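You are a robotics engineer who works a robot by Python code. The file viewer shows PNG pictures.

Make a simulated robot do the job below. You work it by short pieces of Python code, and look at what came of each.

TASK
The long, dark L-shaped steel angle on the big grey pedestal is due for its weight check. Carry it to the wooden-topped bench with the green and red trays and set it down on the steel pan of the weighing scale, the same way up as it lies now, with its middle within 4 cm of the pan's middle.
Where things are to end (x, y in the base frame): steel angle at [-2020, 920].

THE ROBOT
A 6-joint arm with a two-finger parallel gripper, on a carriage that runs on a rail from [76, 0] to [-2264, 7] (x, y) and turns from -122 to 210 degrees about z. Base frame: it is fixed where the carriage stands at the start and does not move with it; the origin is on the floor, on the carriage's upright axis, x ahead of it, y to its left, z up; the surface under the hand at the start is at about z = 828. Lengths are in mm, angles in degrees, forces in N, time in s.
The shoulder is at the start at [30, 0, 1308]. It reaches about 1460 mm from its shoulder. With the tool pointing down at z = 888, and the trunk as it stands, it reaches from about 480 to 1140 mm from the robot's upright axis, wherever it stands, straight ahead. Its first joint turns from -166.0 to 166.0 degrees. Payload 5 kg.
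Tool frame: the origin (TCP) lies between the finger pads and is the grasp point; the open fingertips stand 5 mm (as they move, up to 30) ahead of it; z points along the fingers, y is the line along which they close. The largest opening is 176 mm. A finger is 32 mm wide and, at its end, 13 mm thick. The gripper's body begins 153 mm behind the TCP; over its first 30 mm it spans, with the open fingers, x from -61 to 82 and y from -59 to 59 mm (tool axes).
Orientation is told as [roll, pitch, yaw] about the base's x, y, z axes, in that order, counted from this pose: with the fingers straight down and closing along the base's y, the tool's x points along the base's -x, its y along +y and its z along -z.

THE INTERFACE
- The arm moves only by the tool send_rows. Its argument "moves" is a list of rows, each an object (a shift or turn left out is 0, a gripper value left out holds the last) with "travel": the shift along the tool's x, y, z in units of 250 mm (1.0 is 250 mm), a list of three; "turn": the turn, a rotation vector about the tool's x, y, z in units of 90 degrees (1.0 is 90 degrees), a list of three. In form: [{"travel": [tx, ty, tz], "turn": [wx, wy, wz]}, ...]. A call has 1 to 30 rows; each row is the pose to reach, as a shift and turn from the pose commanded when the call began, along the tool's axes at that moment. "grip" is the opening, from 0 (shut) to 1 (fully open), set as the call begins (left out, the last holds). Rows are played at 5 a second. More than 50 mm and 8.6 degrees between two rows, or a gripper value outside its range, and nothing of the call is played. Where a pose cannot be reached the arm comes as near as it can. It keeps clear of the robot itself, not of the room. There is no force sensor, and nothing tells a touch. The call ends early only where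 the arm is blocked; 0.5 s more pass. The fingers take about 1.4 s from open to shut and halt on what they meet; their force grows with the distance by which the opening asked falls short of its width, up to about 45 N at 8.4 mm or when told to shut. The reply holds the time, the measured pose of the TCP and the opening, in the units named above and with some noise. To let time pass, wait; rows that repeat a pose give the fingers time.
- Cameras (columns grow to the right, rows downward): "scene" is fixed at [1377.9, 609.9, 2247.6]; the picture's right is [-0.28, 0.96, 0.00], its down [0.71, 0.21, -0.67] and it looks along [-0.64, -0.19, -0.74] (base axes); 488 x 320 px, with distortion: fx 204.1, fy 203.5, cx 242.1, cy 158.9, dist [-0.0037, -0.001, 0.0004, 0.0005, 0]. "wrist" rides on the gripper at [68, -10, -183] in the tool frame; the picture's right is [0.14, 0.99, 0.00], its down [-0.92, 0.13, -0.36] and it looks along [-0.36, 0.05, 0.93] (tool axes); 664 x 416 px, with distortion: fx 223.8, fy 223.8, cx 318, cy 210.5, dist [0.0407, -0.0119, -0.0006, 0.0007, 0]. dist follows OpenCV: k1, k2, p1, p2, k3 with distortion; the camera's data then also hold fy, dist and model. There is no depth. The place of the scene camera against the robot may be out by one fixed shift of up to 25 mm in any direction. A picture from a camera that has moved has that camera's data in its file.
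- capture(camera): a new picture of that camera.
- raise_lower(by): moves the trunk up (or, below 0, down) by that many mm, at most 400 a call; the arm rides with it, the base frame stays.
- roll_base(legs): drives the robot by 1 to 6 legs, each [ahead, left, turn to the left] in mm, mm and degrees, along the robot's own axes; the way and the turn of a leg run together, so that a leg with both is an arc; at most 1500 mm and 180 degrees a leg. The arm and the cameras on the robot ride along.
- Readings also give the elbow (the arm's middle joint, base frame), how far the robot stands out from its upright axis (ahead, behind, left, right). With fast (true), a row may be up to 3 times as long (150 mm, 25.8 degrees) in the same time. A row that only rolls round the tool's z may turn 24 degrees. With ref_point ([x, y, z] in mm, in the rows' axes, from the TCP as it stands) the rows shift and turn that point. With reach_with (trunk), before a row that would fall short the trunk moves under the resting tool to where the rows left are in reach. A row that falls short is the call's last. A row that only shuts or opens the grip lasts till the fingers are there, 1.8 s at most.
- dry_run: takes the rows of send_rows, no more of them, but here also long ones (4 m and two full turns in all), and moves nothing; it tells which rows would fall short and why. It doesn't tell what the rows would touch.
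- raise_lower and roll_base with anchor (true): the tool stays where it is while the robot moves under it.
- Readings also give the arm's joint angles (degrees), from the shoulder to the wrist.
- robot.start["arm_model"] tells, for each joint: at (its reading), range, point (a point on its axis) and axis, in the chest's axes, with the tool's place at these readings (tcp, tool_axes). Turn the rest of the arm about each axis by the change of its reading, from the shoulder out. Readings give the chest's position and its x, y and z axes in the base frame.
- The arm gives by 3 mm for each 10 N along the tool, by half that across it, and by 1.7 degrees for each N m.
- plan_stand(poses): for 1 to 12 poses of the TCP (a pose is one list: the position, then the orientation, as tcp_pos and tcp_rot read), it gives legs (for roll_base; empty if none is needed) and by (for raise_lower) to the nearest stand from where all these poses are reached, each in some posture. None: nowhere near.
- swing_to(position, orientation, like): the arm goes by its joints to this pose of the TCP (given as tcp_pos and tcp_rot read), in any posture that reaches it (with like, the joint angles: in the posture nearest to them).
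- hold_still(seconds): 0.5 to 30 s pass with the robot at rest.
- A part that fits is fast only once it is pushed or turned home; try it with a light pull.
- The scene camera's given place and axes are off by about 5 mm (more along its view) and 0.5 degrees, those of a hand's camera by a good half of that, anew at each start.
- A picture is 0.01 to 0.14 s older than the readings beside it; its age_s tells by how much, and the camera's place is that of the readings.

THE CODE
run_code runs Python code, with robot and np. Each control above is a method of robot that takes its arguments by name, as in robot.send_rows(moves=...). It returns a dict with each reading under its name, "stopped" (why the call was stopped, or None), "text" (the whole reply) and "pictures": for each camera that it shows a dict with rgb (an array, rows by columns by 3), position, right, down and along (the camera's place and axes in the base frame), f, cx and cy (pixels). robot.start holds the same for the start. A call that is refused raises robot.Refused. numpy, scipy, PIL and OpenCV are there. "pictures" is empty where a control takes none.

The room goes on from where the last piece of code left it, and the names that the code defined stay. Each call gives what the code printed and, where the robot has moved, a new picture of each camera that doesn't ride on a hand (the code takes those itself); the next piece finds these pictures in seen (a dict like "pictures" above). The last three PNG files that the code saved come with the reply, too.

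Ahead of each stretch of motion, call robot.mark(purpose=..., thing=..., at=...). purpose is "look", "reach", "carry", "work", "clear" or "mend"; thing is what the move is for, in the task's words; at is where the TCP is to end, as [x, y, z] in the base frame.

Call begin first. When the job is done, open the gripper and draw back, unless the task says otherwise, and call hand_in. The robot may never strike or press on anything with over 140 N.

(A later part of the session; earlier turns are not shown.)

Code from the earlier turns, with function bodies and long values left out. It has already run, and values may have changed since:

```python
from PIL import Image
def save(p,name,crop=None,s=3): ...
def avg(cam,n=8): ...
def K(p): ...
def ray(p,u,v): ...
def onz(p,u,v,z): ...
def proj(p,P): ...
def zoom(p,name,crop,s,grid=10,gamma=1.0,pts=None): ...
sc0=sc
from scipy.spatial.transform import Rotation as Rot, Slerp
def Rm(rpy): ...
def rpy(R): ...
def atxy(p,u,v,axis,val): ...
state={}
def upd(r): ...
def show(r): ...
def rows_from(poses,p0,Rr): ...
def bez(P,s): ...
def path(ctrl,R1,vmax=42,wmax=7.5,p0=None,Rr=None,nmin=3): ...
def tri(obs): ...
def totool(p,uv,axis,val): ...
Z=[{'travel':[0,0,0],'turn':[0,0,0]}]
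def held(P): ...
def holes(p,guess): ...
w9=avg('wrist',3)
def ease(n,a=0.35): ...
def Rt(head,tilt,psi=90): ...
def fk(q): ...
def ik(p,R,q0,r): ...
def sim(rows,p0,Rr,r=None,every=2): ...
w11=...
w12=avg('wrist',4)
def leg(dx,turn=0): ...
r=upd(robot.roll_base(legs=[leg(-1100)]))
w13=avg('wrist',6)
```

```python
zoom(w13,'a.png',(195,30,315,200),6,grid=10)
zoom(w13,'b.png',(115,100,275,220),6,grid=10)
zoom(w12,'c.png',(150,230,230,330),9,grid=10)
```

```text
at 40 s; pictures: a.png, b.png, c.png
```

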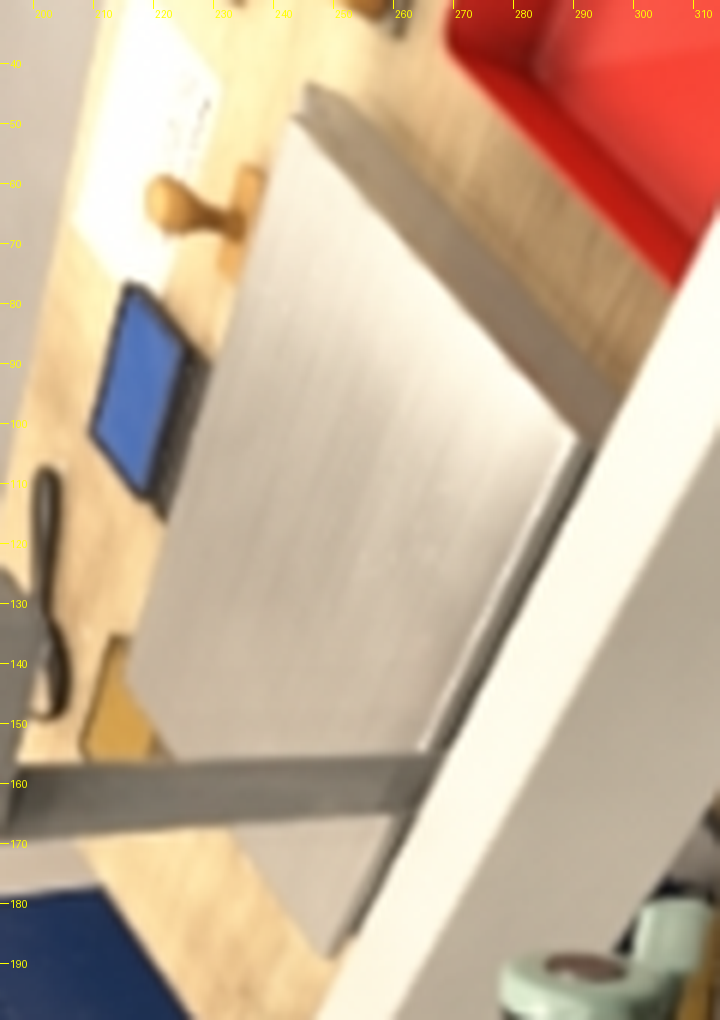

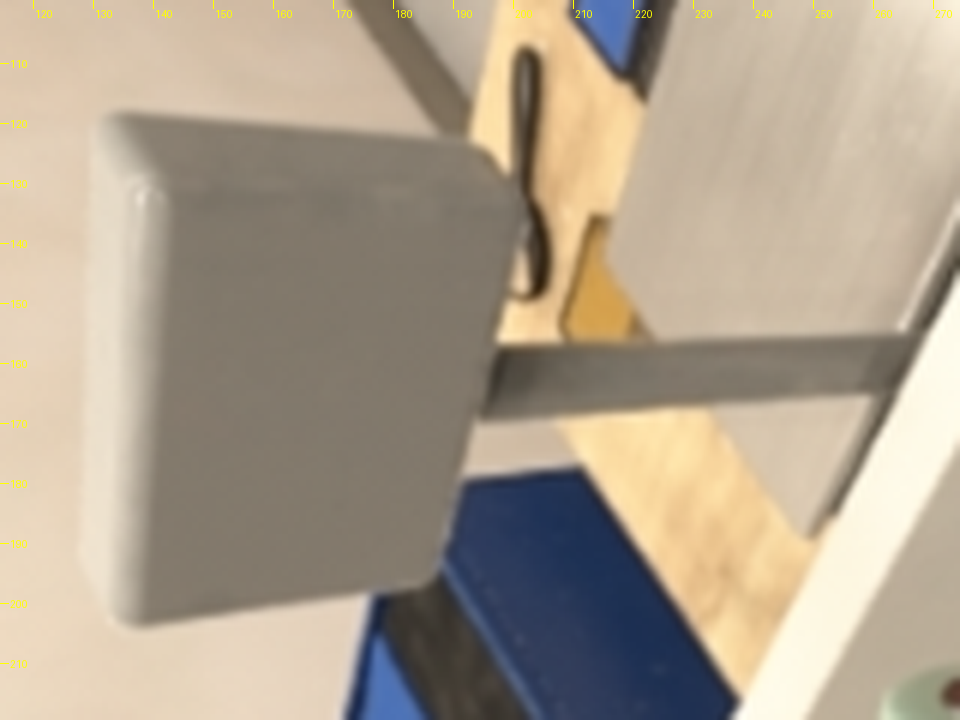

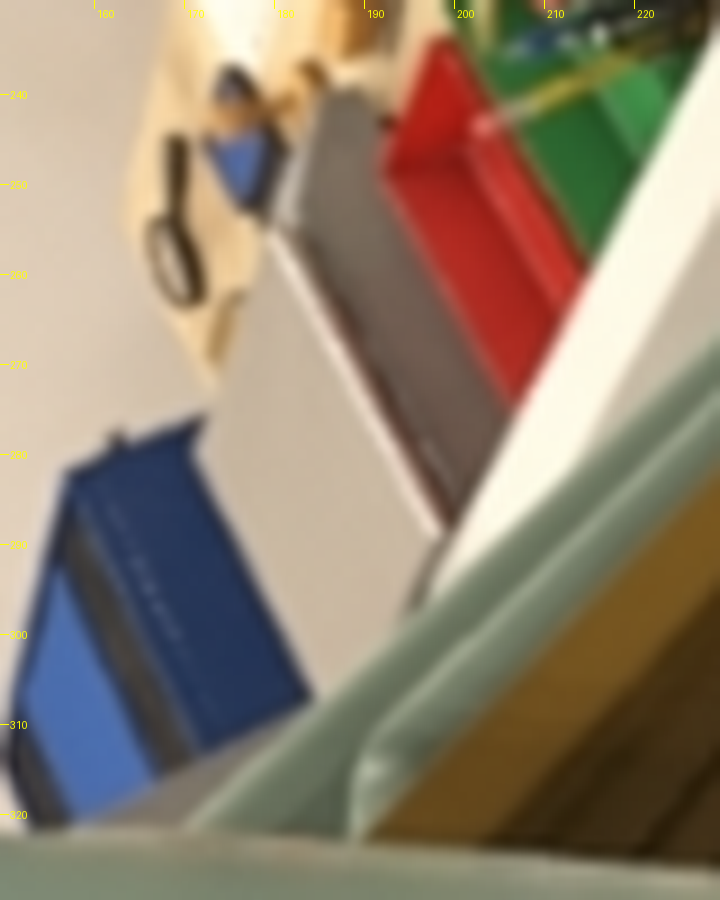

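```python
c13=[(243.5,49.5),(290.3,102.3),(249.3,189.3),(215.3,142.5)]
c12=[(179.3,255.5),(198,289.5),None,(170.5,279.5)]
for a,b in zip(c13,c12):
    if b: print(tri([(w13,a),(w12,b)]))
for z in (980,990,1000,1010):
    Q=np.array([onz(w13,*uv,z) for uv in c13]); print(z,Q[:,:2].ravel(),Q.mean(0),np.linalg.norm(Q-np.roll(Q,1,0),axis=1))
print(w13['position'])
for y in (720,740,760):
    print(y,[atxy(w13,*uv,1,y) for uv in [(138,131),(136,204),(201,131),(187,197),(197,162),(262,160)]])
print([atxy(w13,*uv,0,-1935) for uv in [(138,131),(132,118),(194,123),(201,131)]])
print('red tray',[onz(w13,*uv,z) for uv in [(268.5,38),(307,77.5)] for z in (960,980)])
print('partition',[onz(w13,*uv,1070) for uv in [(221,250),(226,258),(300,91)]])
print(tri([(w13,(132,119)),(sc0,(320,33))]),tri([(w13,(194,123)),(sc0,(319,42))]))
```

```text
(array([-1860.9,  1020.8,   989.9]), [array([-0.1, -0. ]), array([ 0.1, -0. ])])
(array([-1861. ,   799.5,   988.8]), [array([0.7, 0.4]), array([-0.3, -0.1])])
(array([-2171.9,  1027.2,   990. ]), [array([-0.7, -0.3]), array([0.4, 0. ])])
980 [-1865.3  1034.4 -1865.6   809.9 -2178.6   806.1 -2181.5  1037.5] [-2022.7   922.    980. ] [316.2 224.5 313.1 231.4]
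990 [-1860.8  1020.3 -1861.    800.9 -2166.9   797.2 -2169.7  1023.3] [-2014.6   910.4   990. ] [309.  219.3 305.9 226.2]
1000 [-1856.2  1006.1 -1856.5   791.9 -2155.3   788.2 -2158.   1009.1] [-2006.5   898.8  1000. ] [301.8 214.2 298.8 220.9]
1010 [-1851.7   992.  -1852.    782.9 -2143.6   779.3 -2146.3   994.9] [-1998.4   887.3  1010. ] [294.6 209.1 291.7 215.6]
[-1666.4   414.3  1418.9]
720 [array([-1903.6,   720. ,  1312.9]), array([-2056.2,   720. ,  1310.3]), array([-1897.1,   720. ,  1232.5]), array([-2058.3,   720. ,  1227.7]), array([-1963.3,   720. ,  1226.2]), array([-1965.7,   720. ,  1081.4])]
740 [array([-1919.1,   740. ,  1306. ]), array([-2081.7,   740. ,  1303.2]), array([-1912.2,   740. ,  1220.3]), array([-2084. ,   740. ,  1215.2]), array([-1982.8,   740. ,  1213.6]), array([-1985.3,   740. ,  1059.3])]
760 [array([-1934.6,   760. ,  1299.1]), array([-2107.2,   760. ,  1296.1]), array([-1927.3,   760. ,  1208.1]), array([-2109.6,   760. ,  1202.7]), array([-2002.2,   760. ,  1201. ]), array([-2004.8,   760. ,  1037.2])]
[array([-1935. ,   760.5,  1298.9]), array([-1935. ,   790.9,  1296.6]), array([-1935. ,   792.3,  1204.5]), array([-1935. ,   770.2,  1201.9])]
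red tray [array([-1802.7,   982. ,   960. ]), array([-1796.7,   957.3,   980. ]), array([-1801.5,   814.6,   960. ]), array([-1795.6,   797.2,   980. ])]
partition [array([-2369.8,   718.6,  1070. ]), array([-2368.7,   684.5,  1070. ]), array([-1795.2,   719.5,  1070. ])]
(array([-1907.1,   746.7,  1322.5]), [array([-11.1,   0.4]), array([-0.3,  1. ])]) (array([-1915.6,   765. ,  1220.7]), [array([-0.5, -0. ]), array([-0.,  0.])])
at 40 s; pictures: none, as the robot has not moved
```

```python
r=upd(robot.roll_base(legs=[leg(-295,-30.7)])); show(r)
w14=avg('wrist',6)
pan=np.array([onz(w13,*uv,989) for uv in c13])
head=np.array([[x,y,z] for x in(-2110,-1930) for y in (755,800) for z in (1200,1305)])
zoom(w14,'w14.png',(0,0,664,416),2,grid=50,gamma=1,pts=proj(w14,np.r_[pan,head]))
```

```text
{'stopped': None, 't': 42.2, 'tcp_pos': [-1766.5, 662.8, 1271.2], 'tcp_rot': [-38.2, -0.4, -179.9], 'opening': 6.4, 'joint angles': [-24.2, 14.0, 0.0, 137.8, -117.6, 16.2, 48.2], 'elbow': [-1655.8, 217.0, 1926.1], 'robot x, y, heading': [-1574.2, 5.0, 90.1], 'trunk travel left (down, up)': [-275.0, 75.0]}
at 42 s; pictures: scene, w14.png
```

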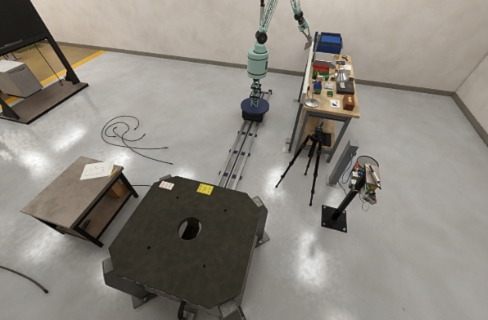

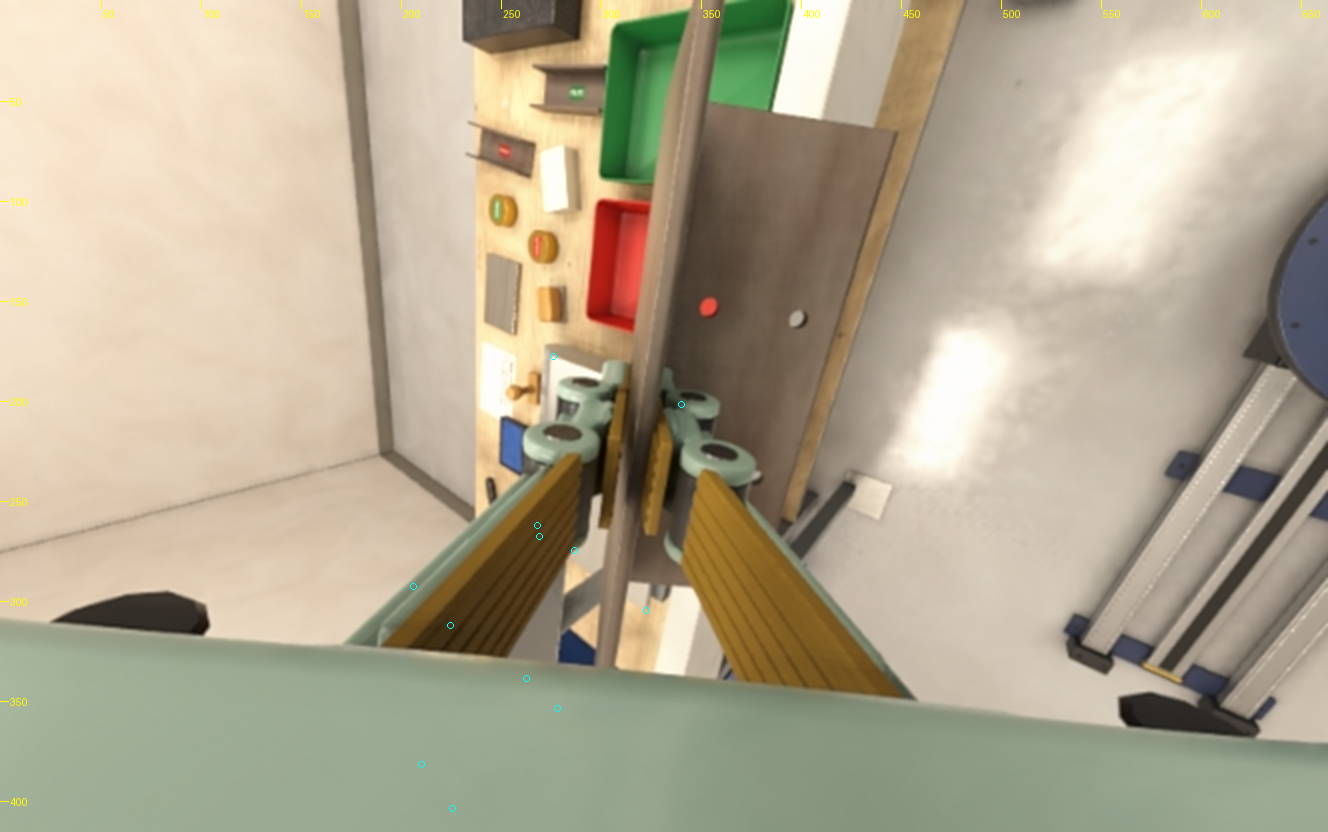

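```python
ims=[Image.fromarray(w['rgb']).crop((340,40,460,175)).resize((480,540),Image.LANCZOS) for w in (w9,w11,w14)]
M=Image.new('RGB',(1440,540));[M.paste(i,(480*k,0)) for k,i in enumerate(ims)];M.save('cmp.png')
def box(x,y,z,n=7): return np.array([[a,b,c] for a in np.linspace(*x,n) for b in np.linspace(*y,n) for c in np.linspace(*z,n)])
parts={'angle':np.r_[box((-130,130),(-4,4),(-54,48)),box((-130,130),(-4,99),(40,48))],'body':np.r_[box((-65,100),(-65,65),(-345,-150)),box((-20,20),(-70,70),(-150,-60))]}
obs={'head':((-2115,-1910),(745,805),(1195,1320)),'col':((-2035,-1990),(750,795),(900,1200)),'part':((-2400,-760),(675,722),(0,1075)),'tray':((-1810,-1400),(760,1000),(0,990)),'pan':((-2172,-1860),(797,1025),(0,990))}
def clear(o):
    res={}
    for p,R,q,pts in o:
        W={k:(R@v.T).T+p for k,v in parts.items()}
        W['fore-axis']=np.array([pts[3]+(pts[5]-pts[3])*s for s in np.linspace(0,1,15)])
        for k,P in W.items():
            for n,b in obs.items():
                b=np.array(b);d=np.linalg.norm(np.maximum(0,np.maximum(b[:,0]-P,P-b[:,1])),axis=1).min()
                res[k,n]=min(res.get((k,n),1e9),round(d))
    return res
def path2(ctrl,R1,p0,Rr,n,s0=0.,s1=1.):
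    P=[p0]+list(ctrl); ss=np.linspace(0,1,201); Q=np.array([bez(P,s) for s in ss])
    L=np.r_[0,np.cumsum(np.linalg.norm(np.diff(Q,axis=0),axis=1))]
    sl=Slerp([0,1],Rot.from_matrix([Rr,R1])); e=ease(n,0.28)
    f=lambda x:(lambda u:u*u*(3-2*u)*.5+.5*u)(np.clip((x-s0)/(s1-s0),0,1))
    print('len',L[-1],'max step',np.diff(np.r_[0,e]).max()*L[-1])
    return rows_from([(bez(P,np.interp(x*L[-1],L,ss)),sl(f(x)).as_matrix()) for x in e],p0,Rr)
pA=state['p'].copy(); RA=Rt(90.1,38)
p3=np.array([-2017,957,1080.]); R3=Rm([0,0,180])
rows=path2([[-1715,900,1270],[-1760,990,1130],p3],R3,pA,RA,28,0.05,0.75)
o=sim(rows,pA,RA,every=3); print(clear(o)); print(robot.dry_run(moves=rows)['text'])
```

```text
len 554.491259827156 max step 26.912121585017918
0 [-1766.   665.  1271.] [ -24.   14.  137. -115.   16.   46.] 0.0
3 [-1761.   688.  1271.] [ -23.   15.  135. -115.   15.   44.] 0.0
6 [-1751.   750.  1264.] [-18.  19. 126. -80.  10.   5.] 0.0
9 [-1748.   828.  1243.] [-15.  27. 112. -21.  18. -56.] 0.0
12 [-1767.   897.  1206.] [-14.  36.  96.  -7.  33. -71.] 0.0
15 [-1814.   942.  1160.] [-15.  45.  80.  -2.  48. -73.] 0.0
18 [-1882.   961.  1122.] [-18.  53.  68.  -0.  59. -72.] 0.0
21 [-1955.   963.  1095.] [-22.  57.  62.   0.  61. -68.] 0.0
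24 [-2004.   959.  1083.] [-25.  60.  59.   0.  62. -65.] 0.0
27 [-2017.   957.  1080.] [-26.  60.  58.   0.  62. -64.] 0.0
{('angle', 'head'): 23, ('angle', 'col'): 63, ('angle', 'part'): 89, ('angle', 'tray'): 59, ('angle', 'pan'): 42, ('body', 'head'): 62, ('body', 'col'): 92, ('body', 'part'): 177, ('body', 'tray'): 197, ('body', 'pan'): 150, ('fore-axis', 'head'): 148, ('fore-axis', 'col'): 261, ('fore-axis', 'part'): 405, ('fore-axis', 'tray'): 461, ('fore-axis', 'pan'): 423}
every row is in reach
at 42 s; pictures: scene, cmp.png
```

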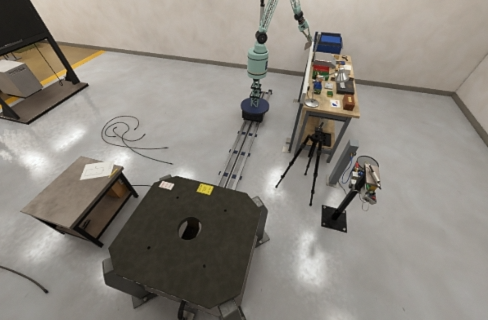

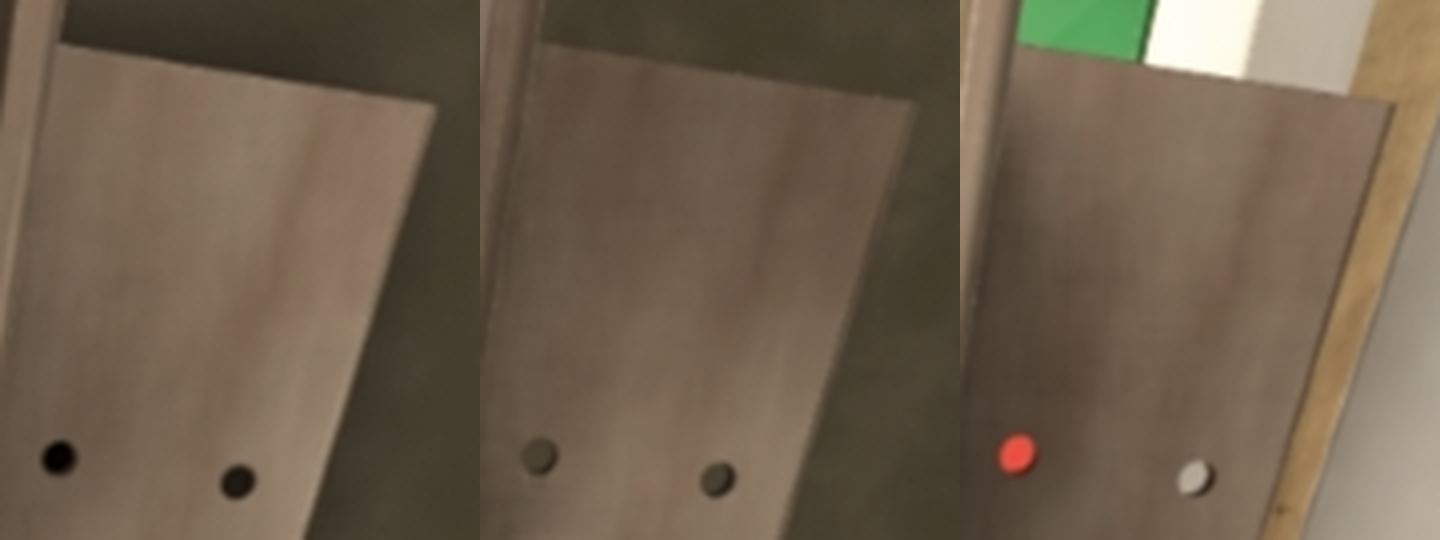

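```python
def path3(ctrl,p0,Rr,n):
    P=[p0]+list(ctrl); ss=np.linspace(0,1,201); Q=np.array([bez(P,s) for s in ss])
    L=np.r_[0,np.cumsum(np.linalg.norm(np.diff(Q,axis=0),axis=1))]; e=ease(n,0.27)
    sm=lambda u:(lambda u:u*u*(3-2*u))(np.clip(u,0,1))
    print('len',L[-1],'max step',np.diff(np.r_[0,e]).max()*L[-1])
    out=[]
    for x in e:
        tilt=38*(1-sm((x+0.08)/0.85))/(1-sm(0.08/0.85)); hd=90.1-0.1*x-11*np.sin(np.pi*np.clip(x/0.6,0,1))**1.0*(1-sm((x-0.3)/0.6))
        out.append((bez(P,np.interp(x*L[-1],L,ss)),Rt(hd,tilt)))
    return rows_from(out,p0,Rr)
rows=path3([[-1680,880,1275],[-1740,1000,1130],p3],pA,RA,30)
o=sim(rows,pA,RA,every=2); cl=clear(o); print(cl); d=robot.dry_run(moves=rows)['text']; print(d)
```

```text
len 574.9855769974066 max step 25.716654498618535
0 [-1766.   664.  1271.] [ -24.   14.  137. -114.   16.   45.] 0.0
2 [-1762.   674.  1271.] [ -24.   15.  136. -110.   16.   41.] 0.0
4 [-1753.   699.  1270.] [-22.  16. 132. -96.  15.  28.] 0.0
6 [-1741.   741.  1266.] [-20.  19. 126. -68.  15.   1.] 0.0
8 [-1732.   790.  1255.] [-17.  23. 117. -39.  19. -28.] 0.0
10 [-1731.   838.  1238.] [-15.  29. 108. -21.  26. -47.] 0.0
12 [-1741.   882.  1214.] [-13.  34.  98. -10.  34. -61.] 0.0
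14 [-1765.   918.  1186.] [-13.  40.  88.  -4.  43. -70.] 0.0
16 [-1800.   944.  1159.] [-14.  46.  79.  -1.  51. -74.] 0.0
18 [-1843.   958.  1135.] [-16.  51.  71.  -0.  56. -73.] 0.0
20 [-1889.   965.  1114.] [-19.  54.  66.   0.  59. -71.] 0.0
22 [-1938.   965.  1098.] [-21.  57.  63.   0.  60. -69.] 0.0
24 [-1980.   962.  1088.] [-24.  59.  60.   0.  61. -66.] 0.0
26 [-2005.   959.  1082.] [-25.  60.  58.   0.  62. -65.] 0.0
28 [-2015.   957.  1080.] [-26.  60.  58.   0.  62. -64.] 0.0
29 [-2017.   957.  1080.] [-26.  60.  58.   0.  62. -64.] 0.0
{('angle', 'head'): 30, ('angle', 'col'): 63, ('angle', 'part'): 84, ('angle', 'tray'): 58, ('angle', 'pan'): 42, ('body', 'head'): 76, ('body', 'col'): 92, ('body', 'part'): 177, ('body', 'tray'): 194, ('body', 'pan'): 150, ('fore-axis', 'head'): 148, ('fore-axis', 'col'): 261, ('fore-axis', 'part'): 405, ('fore-axis', 'tray'): 459, ('fore-axis', 'pan'): 423}
every row is in reach
at 42 s; pictures: scene
```

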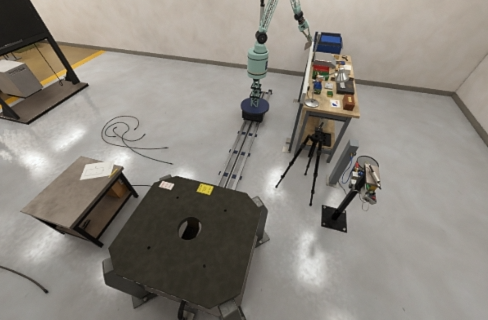

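```python
robot.mark(purpose='carry',thing='steel angle',at=[-2017,957,1034])
r=upd(robot.send_rows(moves=rows)); show(r)
w15=avg('wrist',6)
zoom(w15,'w15.png',(0,0,664,416),2,grid=50,gamma=1,pts=proj(w15,np.r_[pan,head]))
```

```text
{'stopped': None, 't': 48.7, 'tcp_pos': [-2018.6, 959.3, 1084.1], 'tcp_rot': [-0.7, -0.3, 179.9], 'opening': 6.4, 'joint angles': [-25.6, 59.8, 0.0, 57.8, 0.0, 61.7, -64.2], 'elbow': [-1828.0, 560.1, 1596.7], 'robot x, y, heading': [-1574.4, 5.0, 90.1], 'trunk travel left (down, up)': [-275.0, 75.0]}
at 49 s; pictures: scene, w15.png
```

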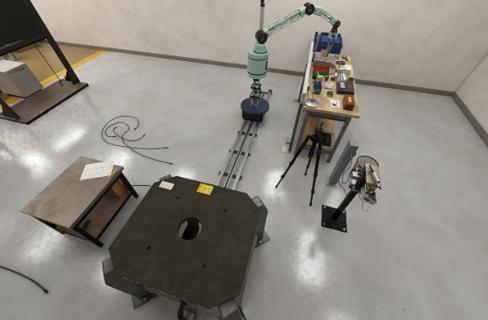

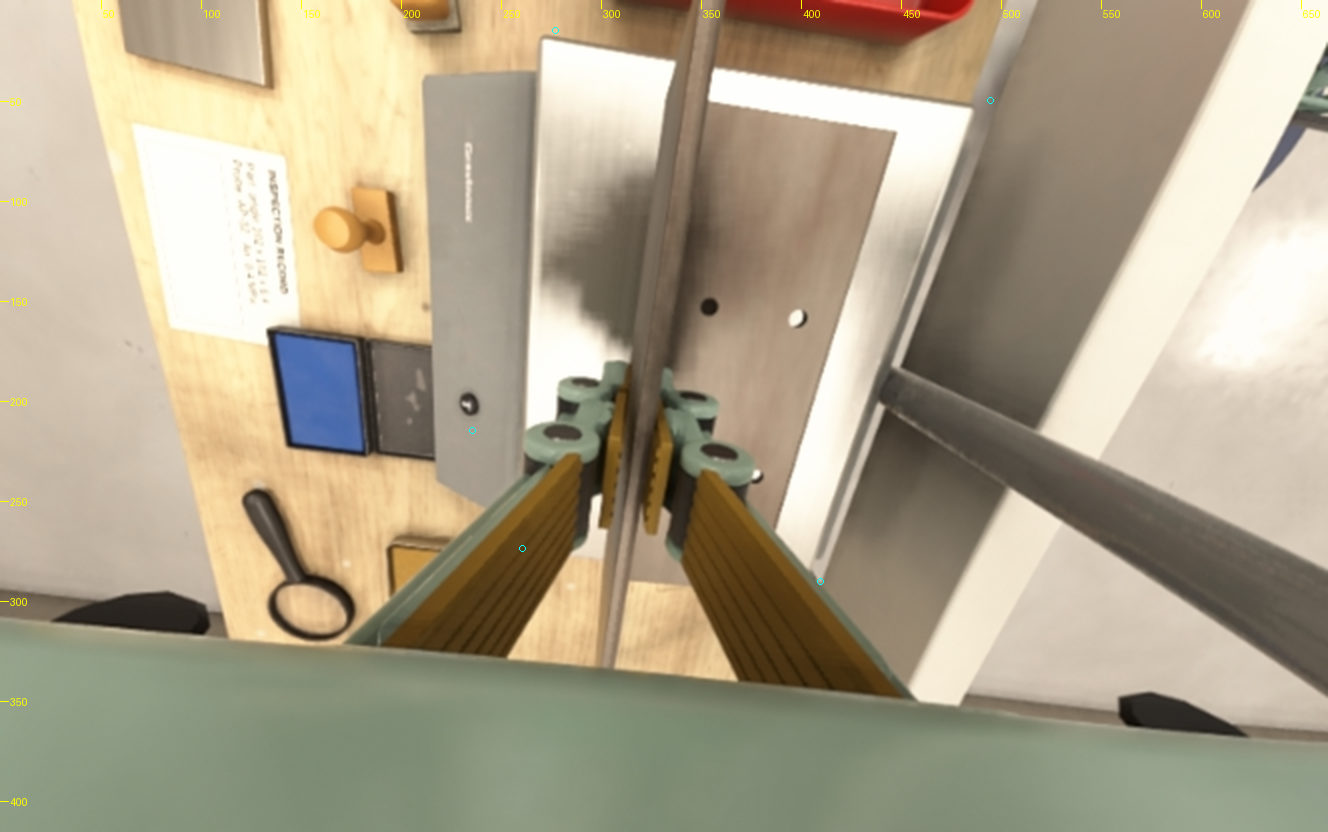

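```python
zoom(w15,'a.png',(250,5,500,75),5,grid=10); zoom(w15,'b.png',(270,240,440,310),7,grid=10)
print(tri([(w13,c13[0]),(w15,(270.3,19))]),tri([(w13,c13[1]),(w15,(485.3,53.5))]))
print(tri([(w12,c12[0]),(w13,c13[0]),(w15,(270.3,19))]),tri([(w12,c12[1]),(w13,c13[1]),(w15,(485.3,53.5))]))
for z in (975,980,985,990):
    print(z,[onz(w15,*uv,z)[:2] for uv in [(270.3,19),(485.3,53.5),(404,290),(295,278.5)]],np.array([onz(w13,*uv,z) for uv in c13])[:,:2].ravel())
```

```text
(array([-1863.7,  1029.3,   983.6]), [array([0., 0.]), array([-0. , -0.1])]) (array([-1863.9,   806.8,   983.5]), [array([ 0., -0.]), array([0. , 0.1])])
(array([-1864.4,  1025.6,   987.6]), [array([ 0. , -0.6]), array([-0.7,  0.6]), array([ 2.8, -0.1])]) (array([-1864.2,   803.8,   985. ]), [array([-0.1, -0.9]), array([0.2, 0.8]), array([3.7, 0.5])])
975 [array([-1861. ,  1031.2]), array([-1861.2,   802. ]), array([-2179.7,   799. ]), array([-2183.4,   973.9])] [-1867.6  1041.5 -1867.8   814.4 -2184.4   810.6 -2187.4  1044.6]
980 [array([-1862.6,  1030. ]), array([-1862.7,   804.8]), array([-2175.8,   801.9]), array([-2179.3,   973.7])] [-1865.3  1034.4 -1865.6   809.9 -2178.6   806.1 -2181.5  1037.5]
985 [array([-1864.1,  1028.9]), array([-1864.3,   807.7]), array([-2171.8,   804.7]), array([-2175.3,   973.6])] [-1863.   1027.3 -1863.3   805.4 -2172.8   801.6 -2175.6  1030.4]
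990 [array([-1865.6,  1027.8]), array([-1865.8,   810.5]), array([-2167.9,   807.6]), array([-2171.3,   973.5])] [-1860.8  1020.3 -1861.    800.9 -2166.9   797.2 -2169.7  1023.3]
at 49 s; pictures: a.png, b.png
```

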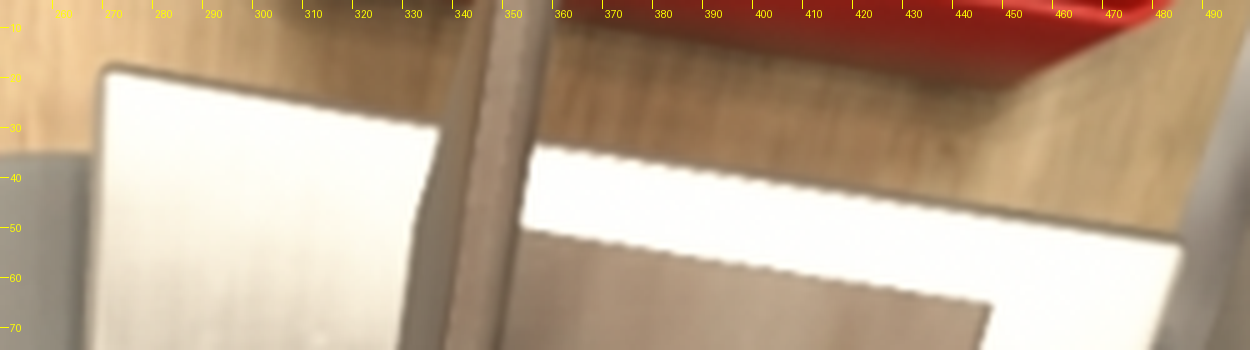

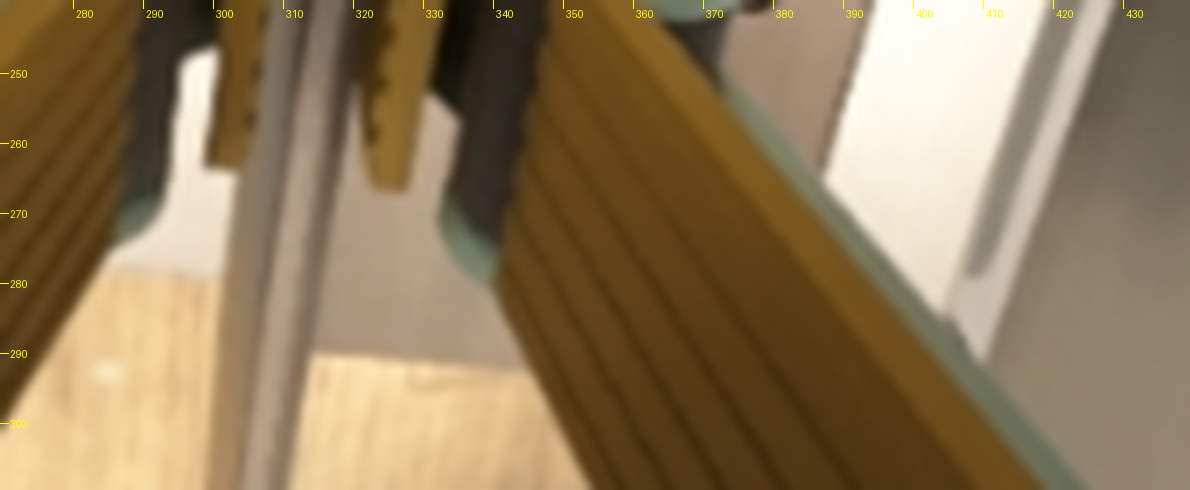

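```python
pB=state['p'].copy()
rows=path([pB+[-1,0,-55]],Rt(90,-1.0),p0=pB,Rr=R3,vmax=8)
r=upd(robot.send_rows(moves=rows)); show(r); print(len(rows))
w16=avg('wrist',6)
zoom(w16,'w16.png',(0,0,664,416),2,grid=50,gamma=1)
print(onz(w16,447.5,65.5,990))
```

```text
{'stopped': None, 't': 51.1, 'tcp_pos': [-2020.1, 960.0, 1033.1], 'tcp_rot': [1.1, -0.4, 179.9], 'opening': 6.4, 'joint angles': [-25.4, 63.2, 0.0, 56.4, 1.0, 61.1, -64.9], 'elbow': [-1828.1, 576.4, 1560.1], 'robot x, y, heading': [-1574.4, 5.0, 90.1], 'trunk travel left (down, up)': [-275.0, 75.0]}
11
[-1893.4   865.1   990. ]
at 51 s; pictures: scene, w16.png
```

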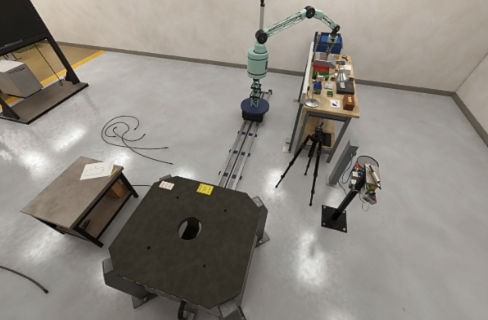

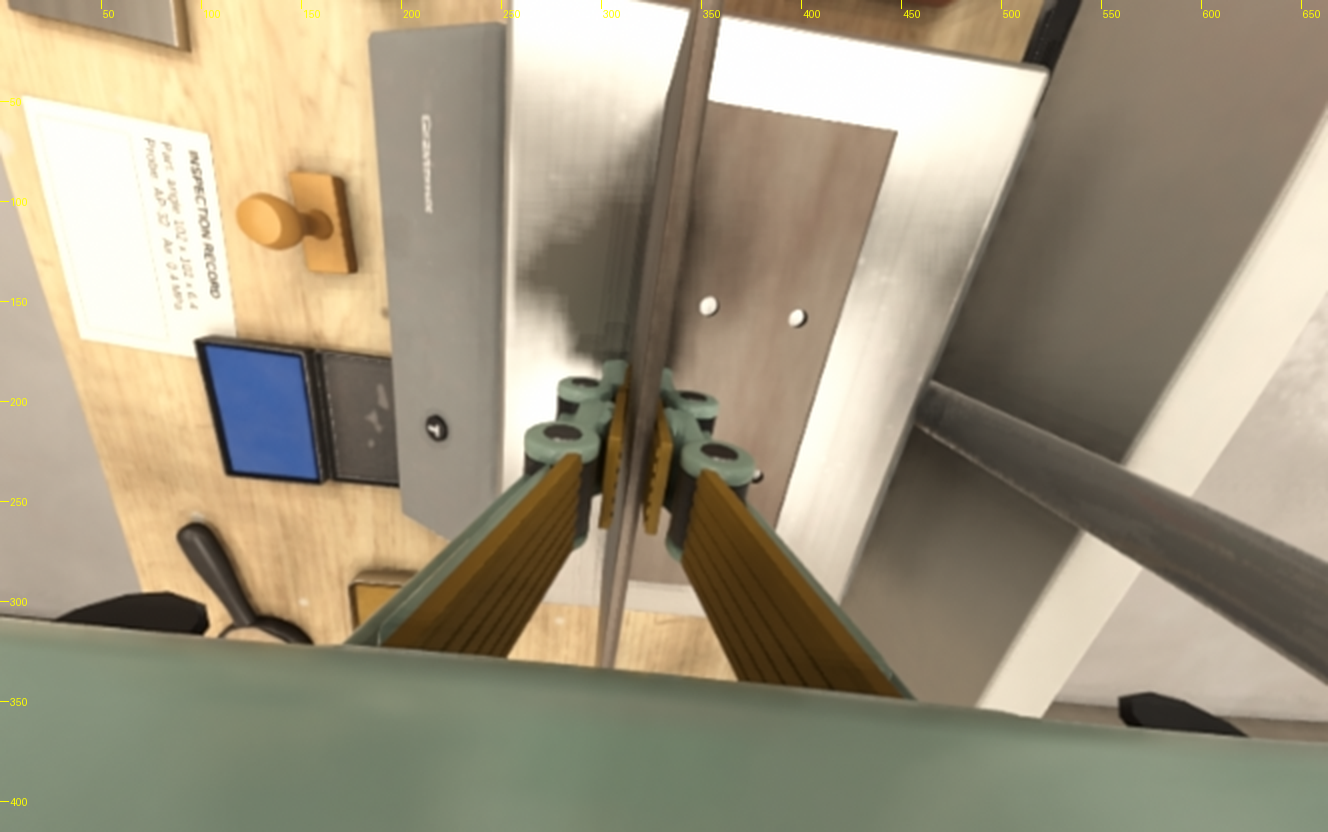

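```python
robot.mark(purpose='clear',thing='steel angle',at=[-2000,960,1230])
r=upd(robot.send_rows(moves=Z,grip=0.4)); show(r)
p=state['p'].copy()
rows=path([p+[0,0,120],p+[20,0,195]],R3,p0=p,Rr=Rt(90,-1.0),vmax=36)
d=robot.dry_run(moves=rows)['text']; print(d)
r=upd(robot.send_rows(moves=rows)); show(r)
w17=avg('wrist',6); sc2=avg('scene',8)
zoom(w17,'w17.png',(0,0,664,416),2,grid=50,gamma=1,pts=proj(w17,[[-2020,920,990]]))
zoom(w17,'a.png',(240,60,440,280),5,grid=10)
M=Image.new('RGB',(1400,1000));[M.paste(Image.fromarray(s['rgb']).crop((270,20,410,220)).resize((700,1000),Image.LANCZOS),(700*k,0)) for k,s in enumerate((sc0,sc2))];M.save('cmp.png')
```

```text
{'stopped': None, 't': 52.1, 'tcp_pos': [-2021.3, 958.4, 1028.4], 'tcp_rot': [0.6, -0.5, 179.9], 'opening': 70.1, 'joint angles': [-25.5, 63.1, 0.0, 57.4, 0.7, 59.8, -64.6], 'elbow': [-1834.1, 576.8, 1563.6], 'robot x, y, heading': [-1574.4, 5.0, 90.1], 'trunk travel left (down, up)': [-275.0, 75.0]}
every row is in reach
{'stopped': None, 't': 54.3, 'tcp_pos': [-1998.5, 956.8, 1225.0], 'tcp_rot': [-0.4, -0.4, 179.8], 'opening': 70.1, 'joint angles': [-24.6, 53.6, 0.0, 53.9, 0.2, 71.9, -65.3], 'elbow': [-1802.2, 534.2, 1655.8], 'robot x, y, heading': [-1574.5, 5.0, 90.1], 'trunk travel left (down, up)': [-275.0, 75.0]}
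at 54 s; pictures: scene, w17.png, a.png, cmp.png
```

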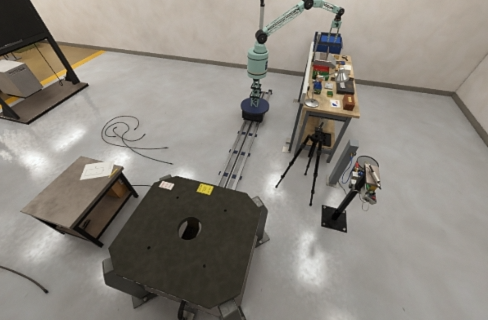

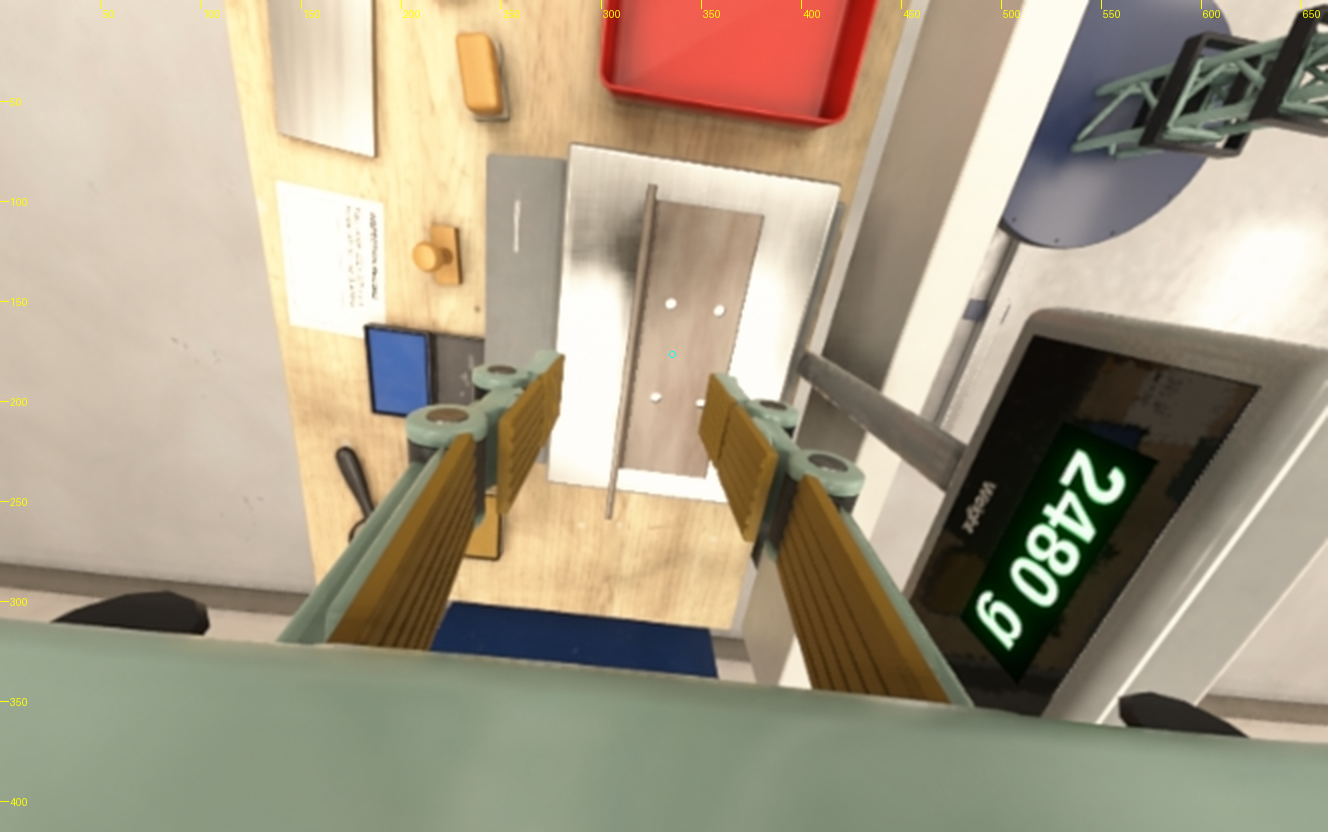

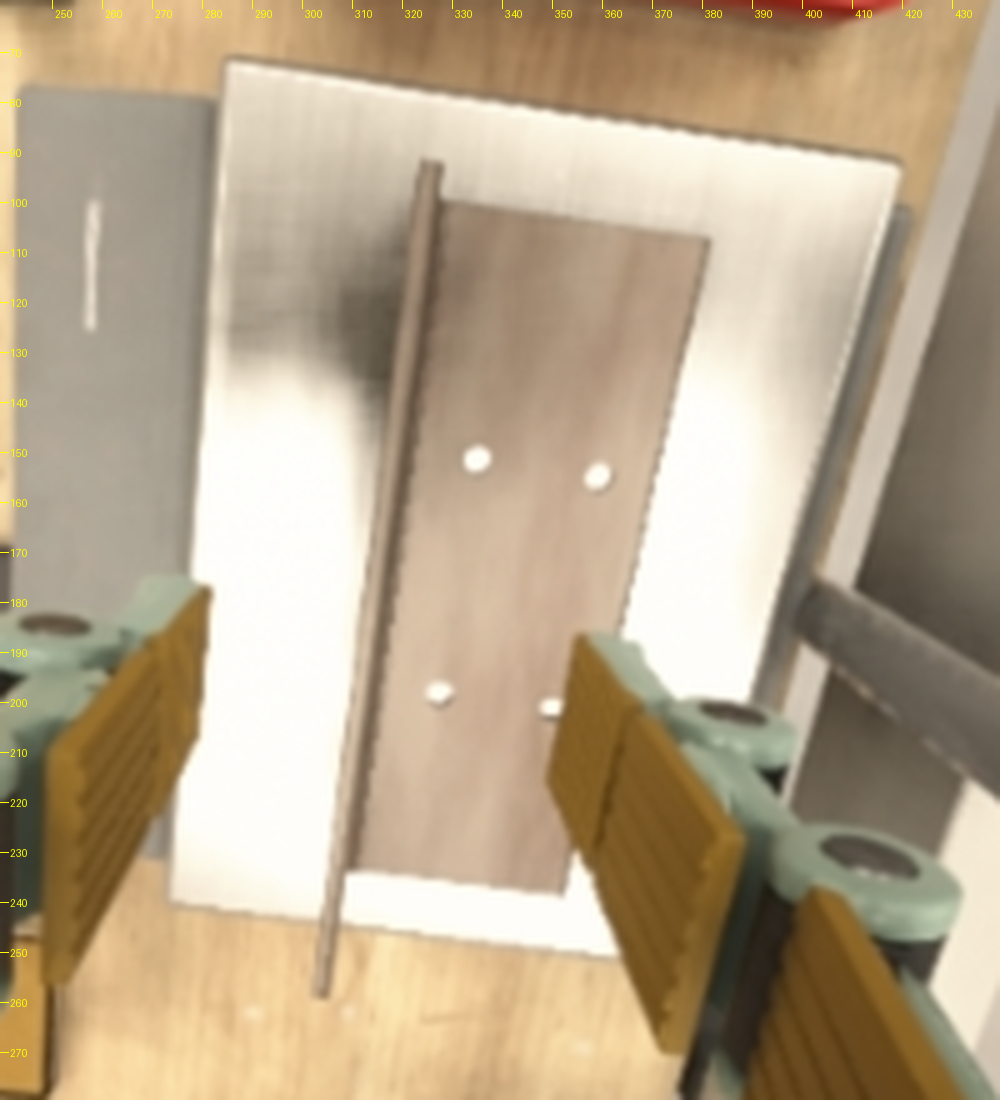

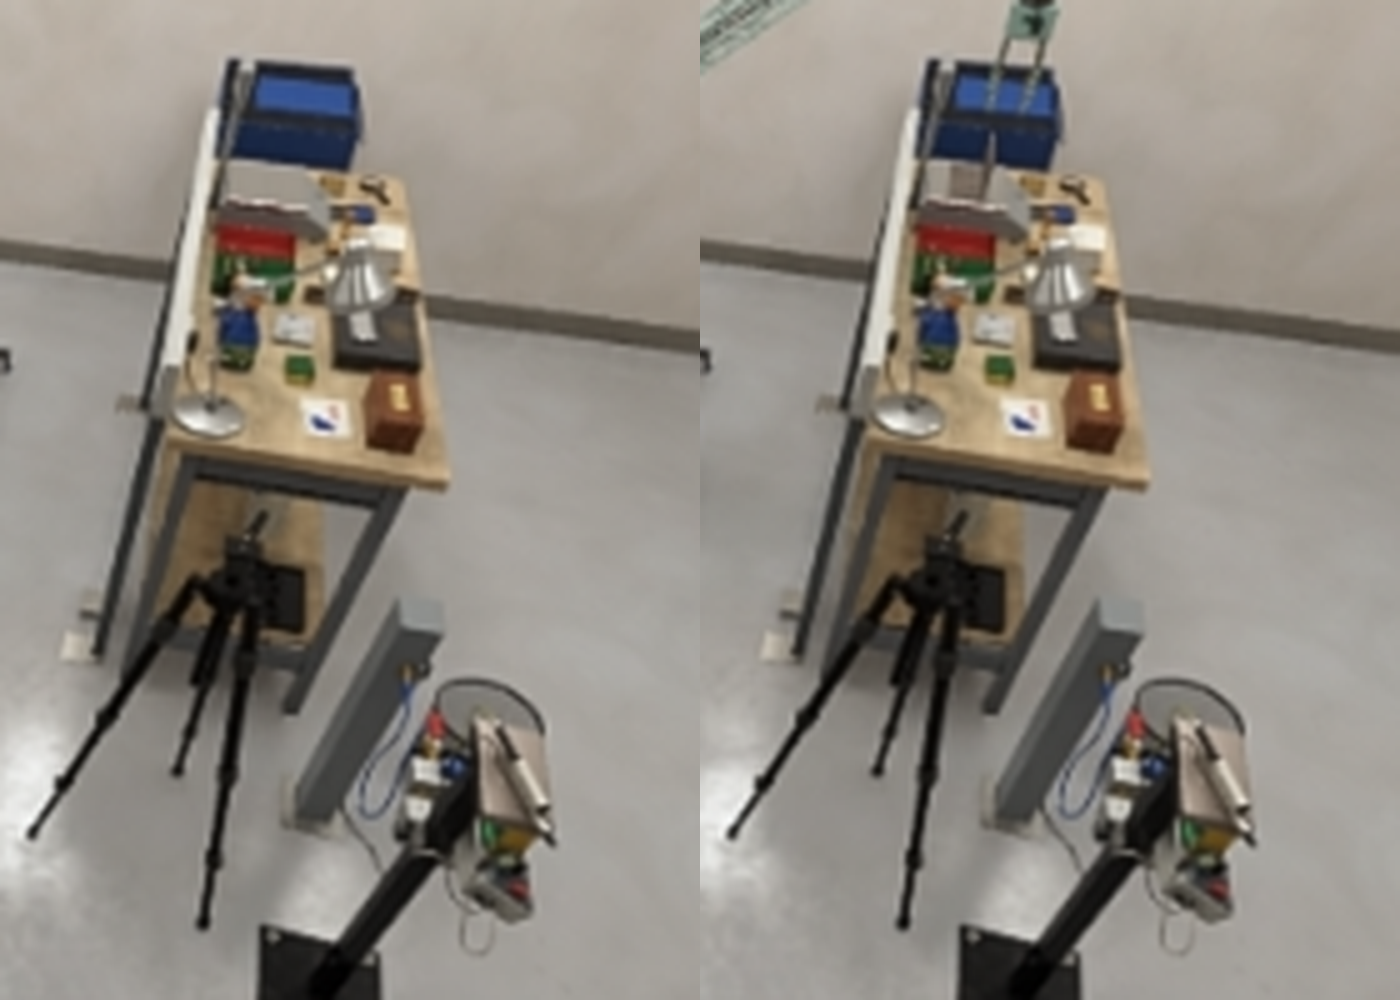

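```python
P=[onz(w17,*uv,984) for uv in [(285,71.5),(419.7,92),(273.7,240.3)]]
A=[onz(w17,*uv,990) for uv in [(381.3,107),(352.6,238.7)]]+[onz(w17,*uv,1085) for uv in [(326,91.7),(303.7,259)]]
pm=(P[1]+P[2])/2; amid=np.mean(A,0); print(P,A); print(pm,amid,np.linalg.norm((pm-amid)[:2]))
```

```text
[array([-1863.7,  1029.1,   984. ]), array([-1863.5,   806.3,   984. ]), array([-2176. ,  1028.1,   984. ])] [array([-1893.5,   864.5,   990. ]), array([-2145.3,   863.3,   990. ]), array([-1893.8,   960.2,  1085. ]), array([-2145.5,   960.1,  1085. ])]
[-2019.7   917.2   984. ] [-2019.5   912.   1037.5] 5.2066996340171645
at 54 s; pictures: none, as the robot has not moved
```

Request:
hand_in()

```text
Handed in.
```

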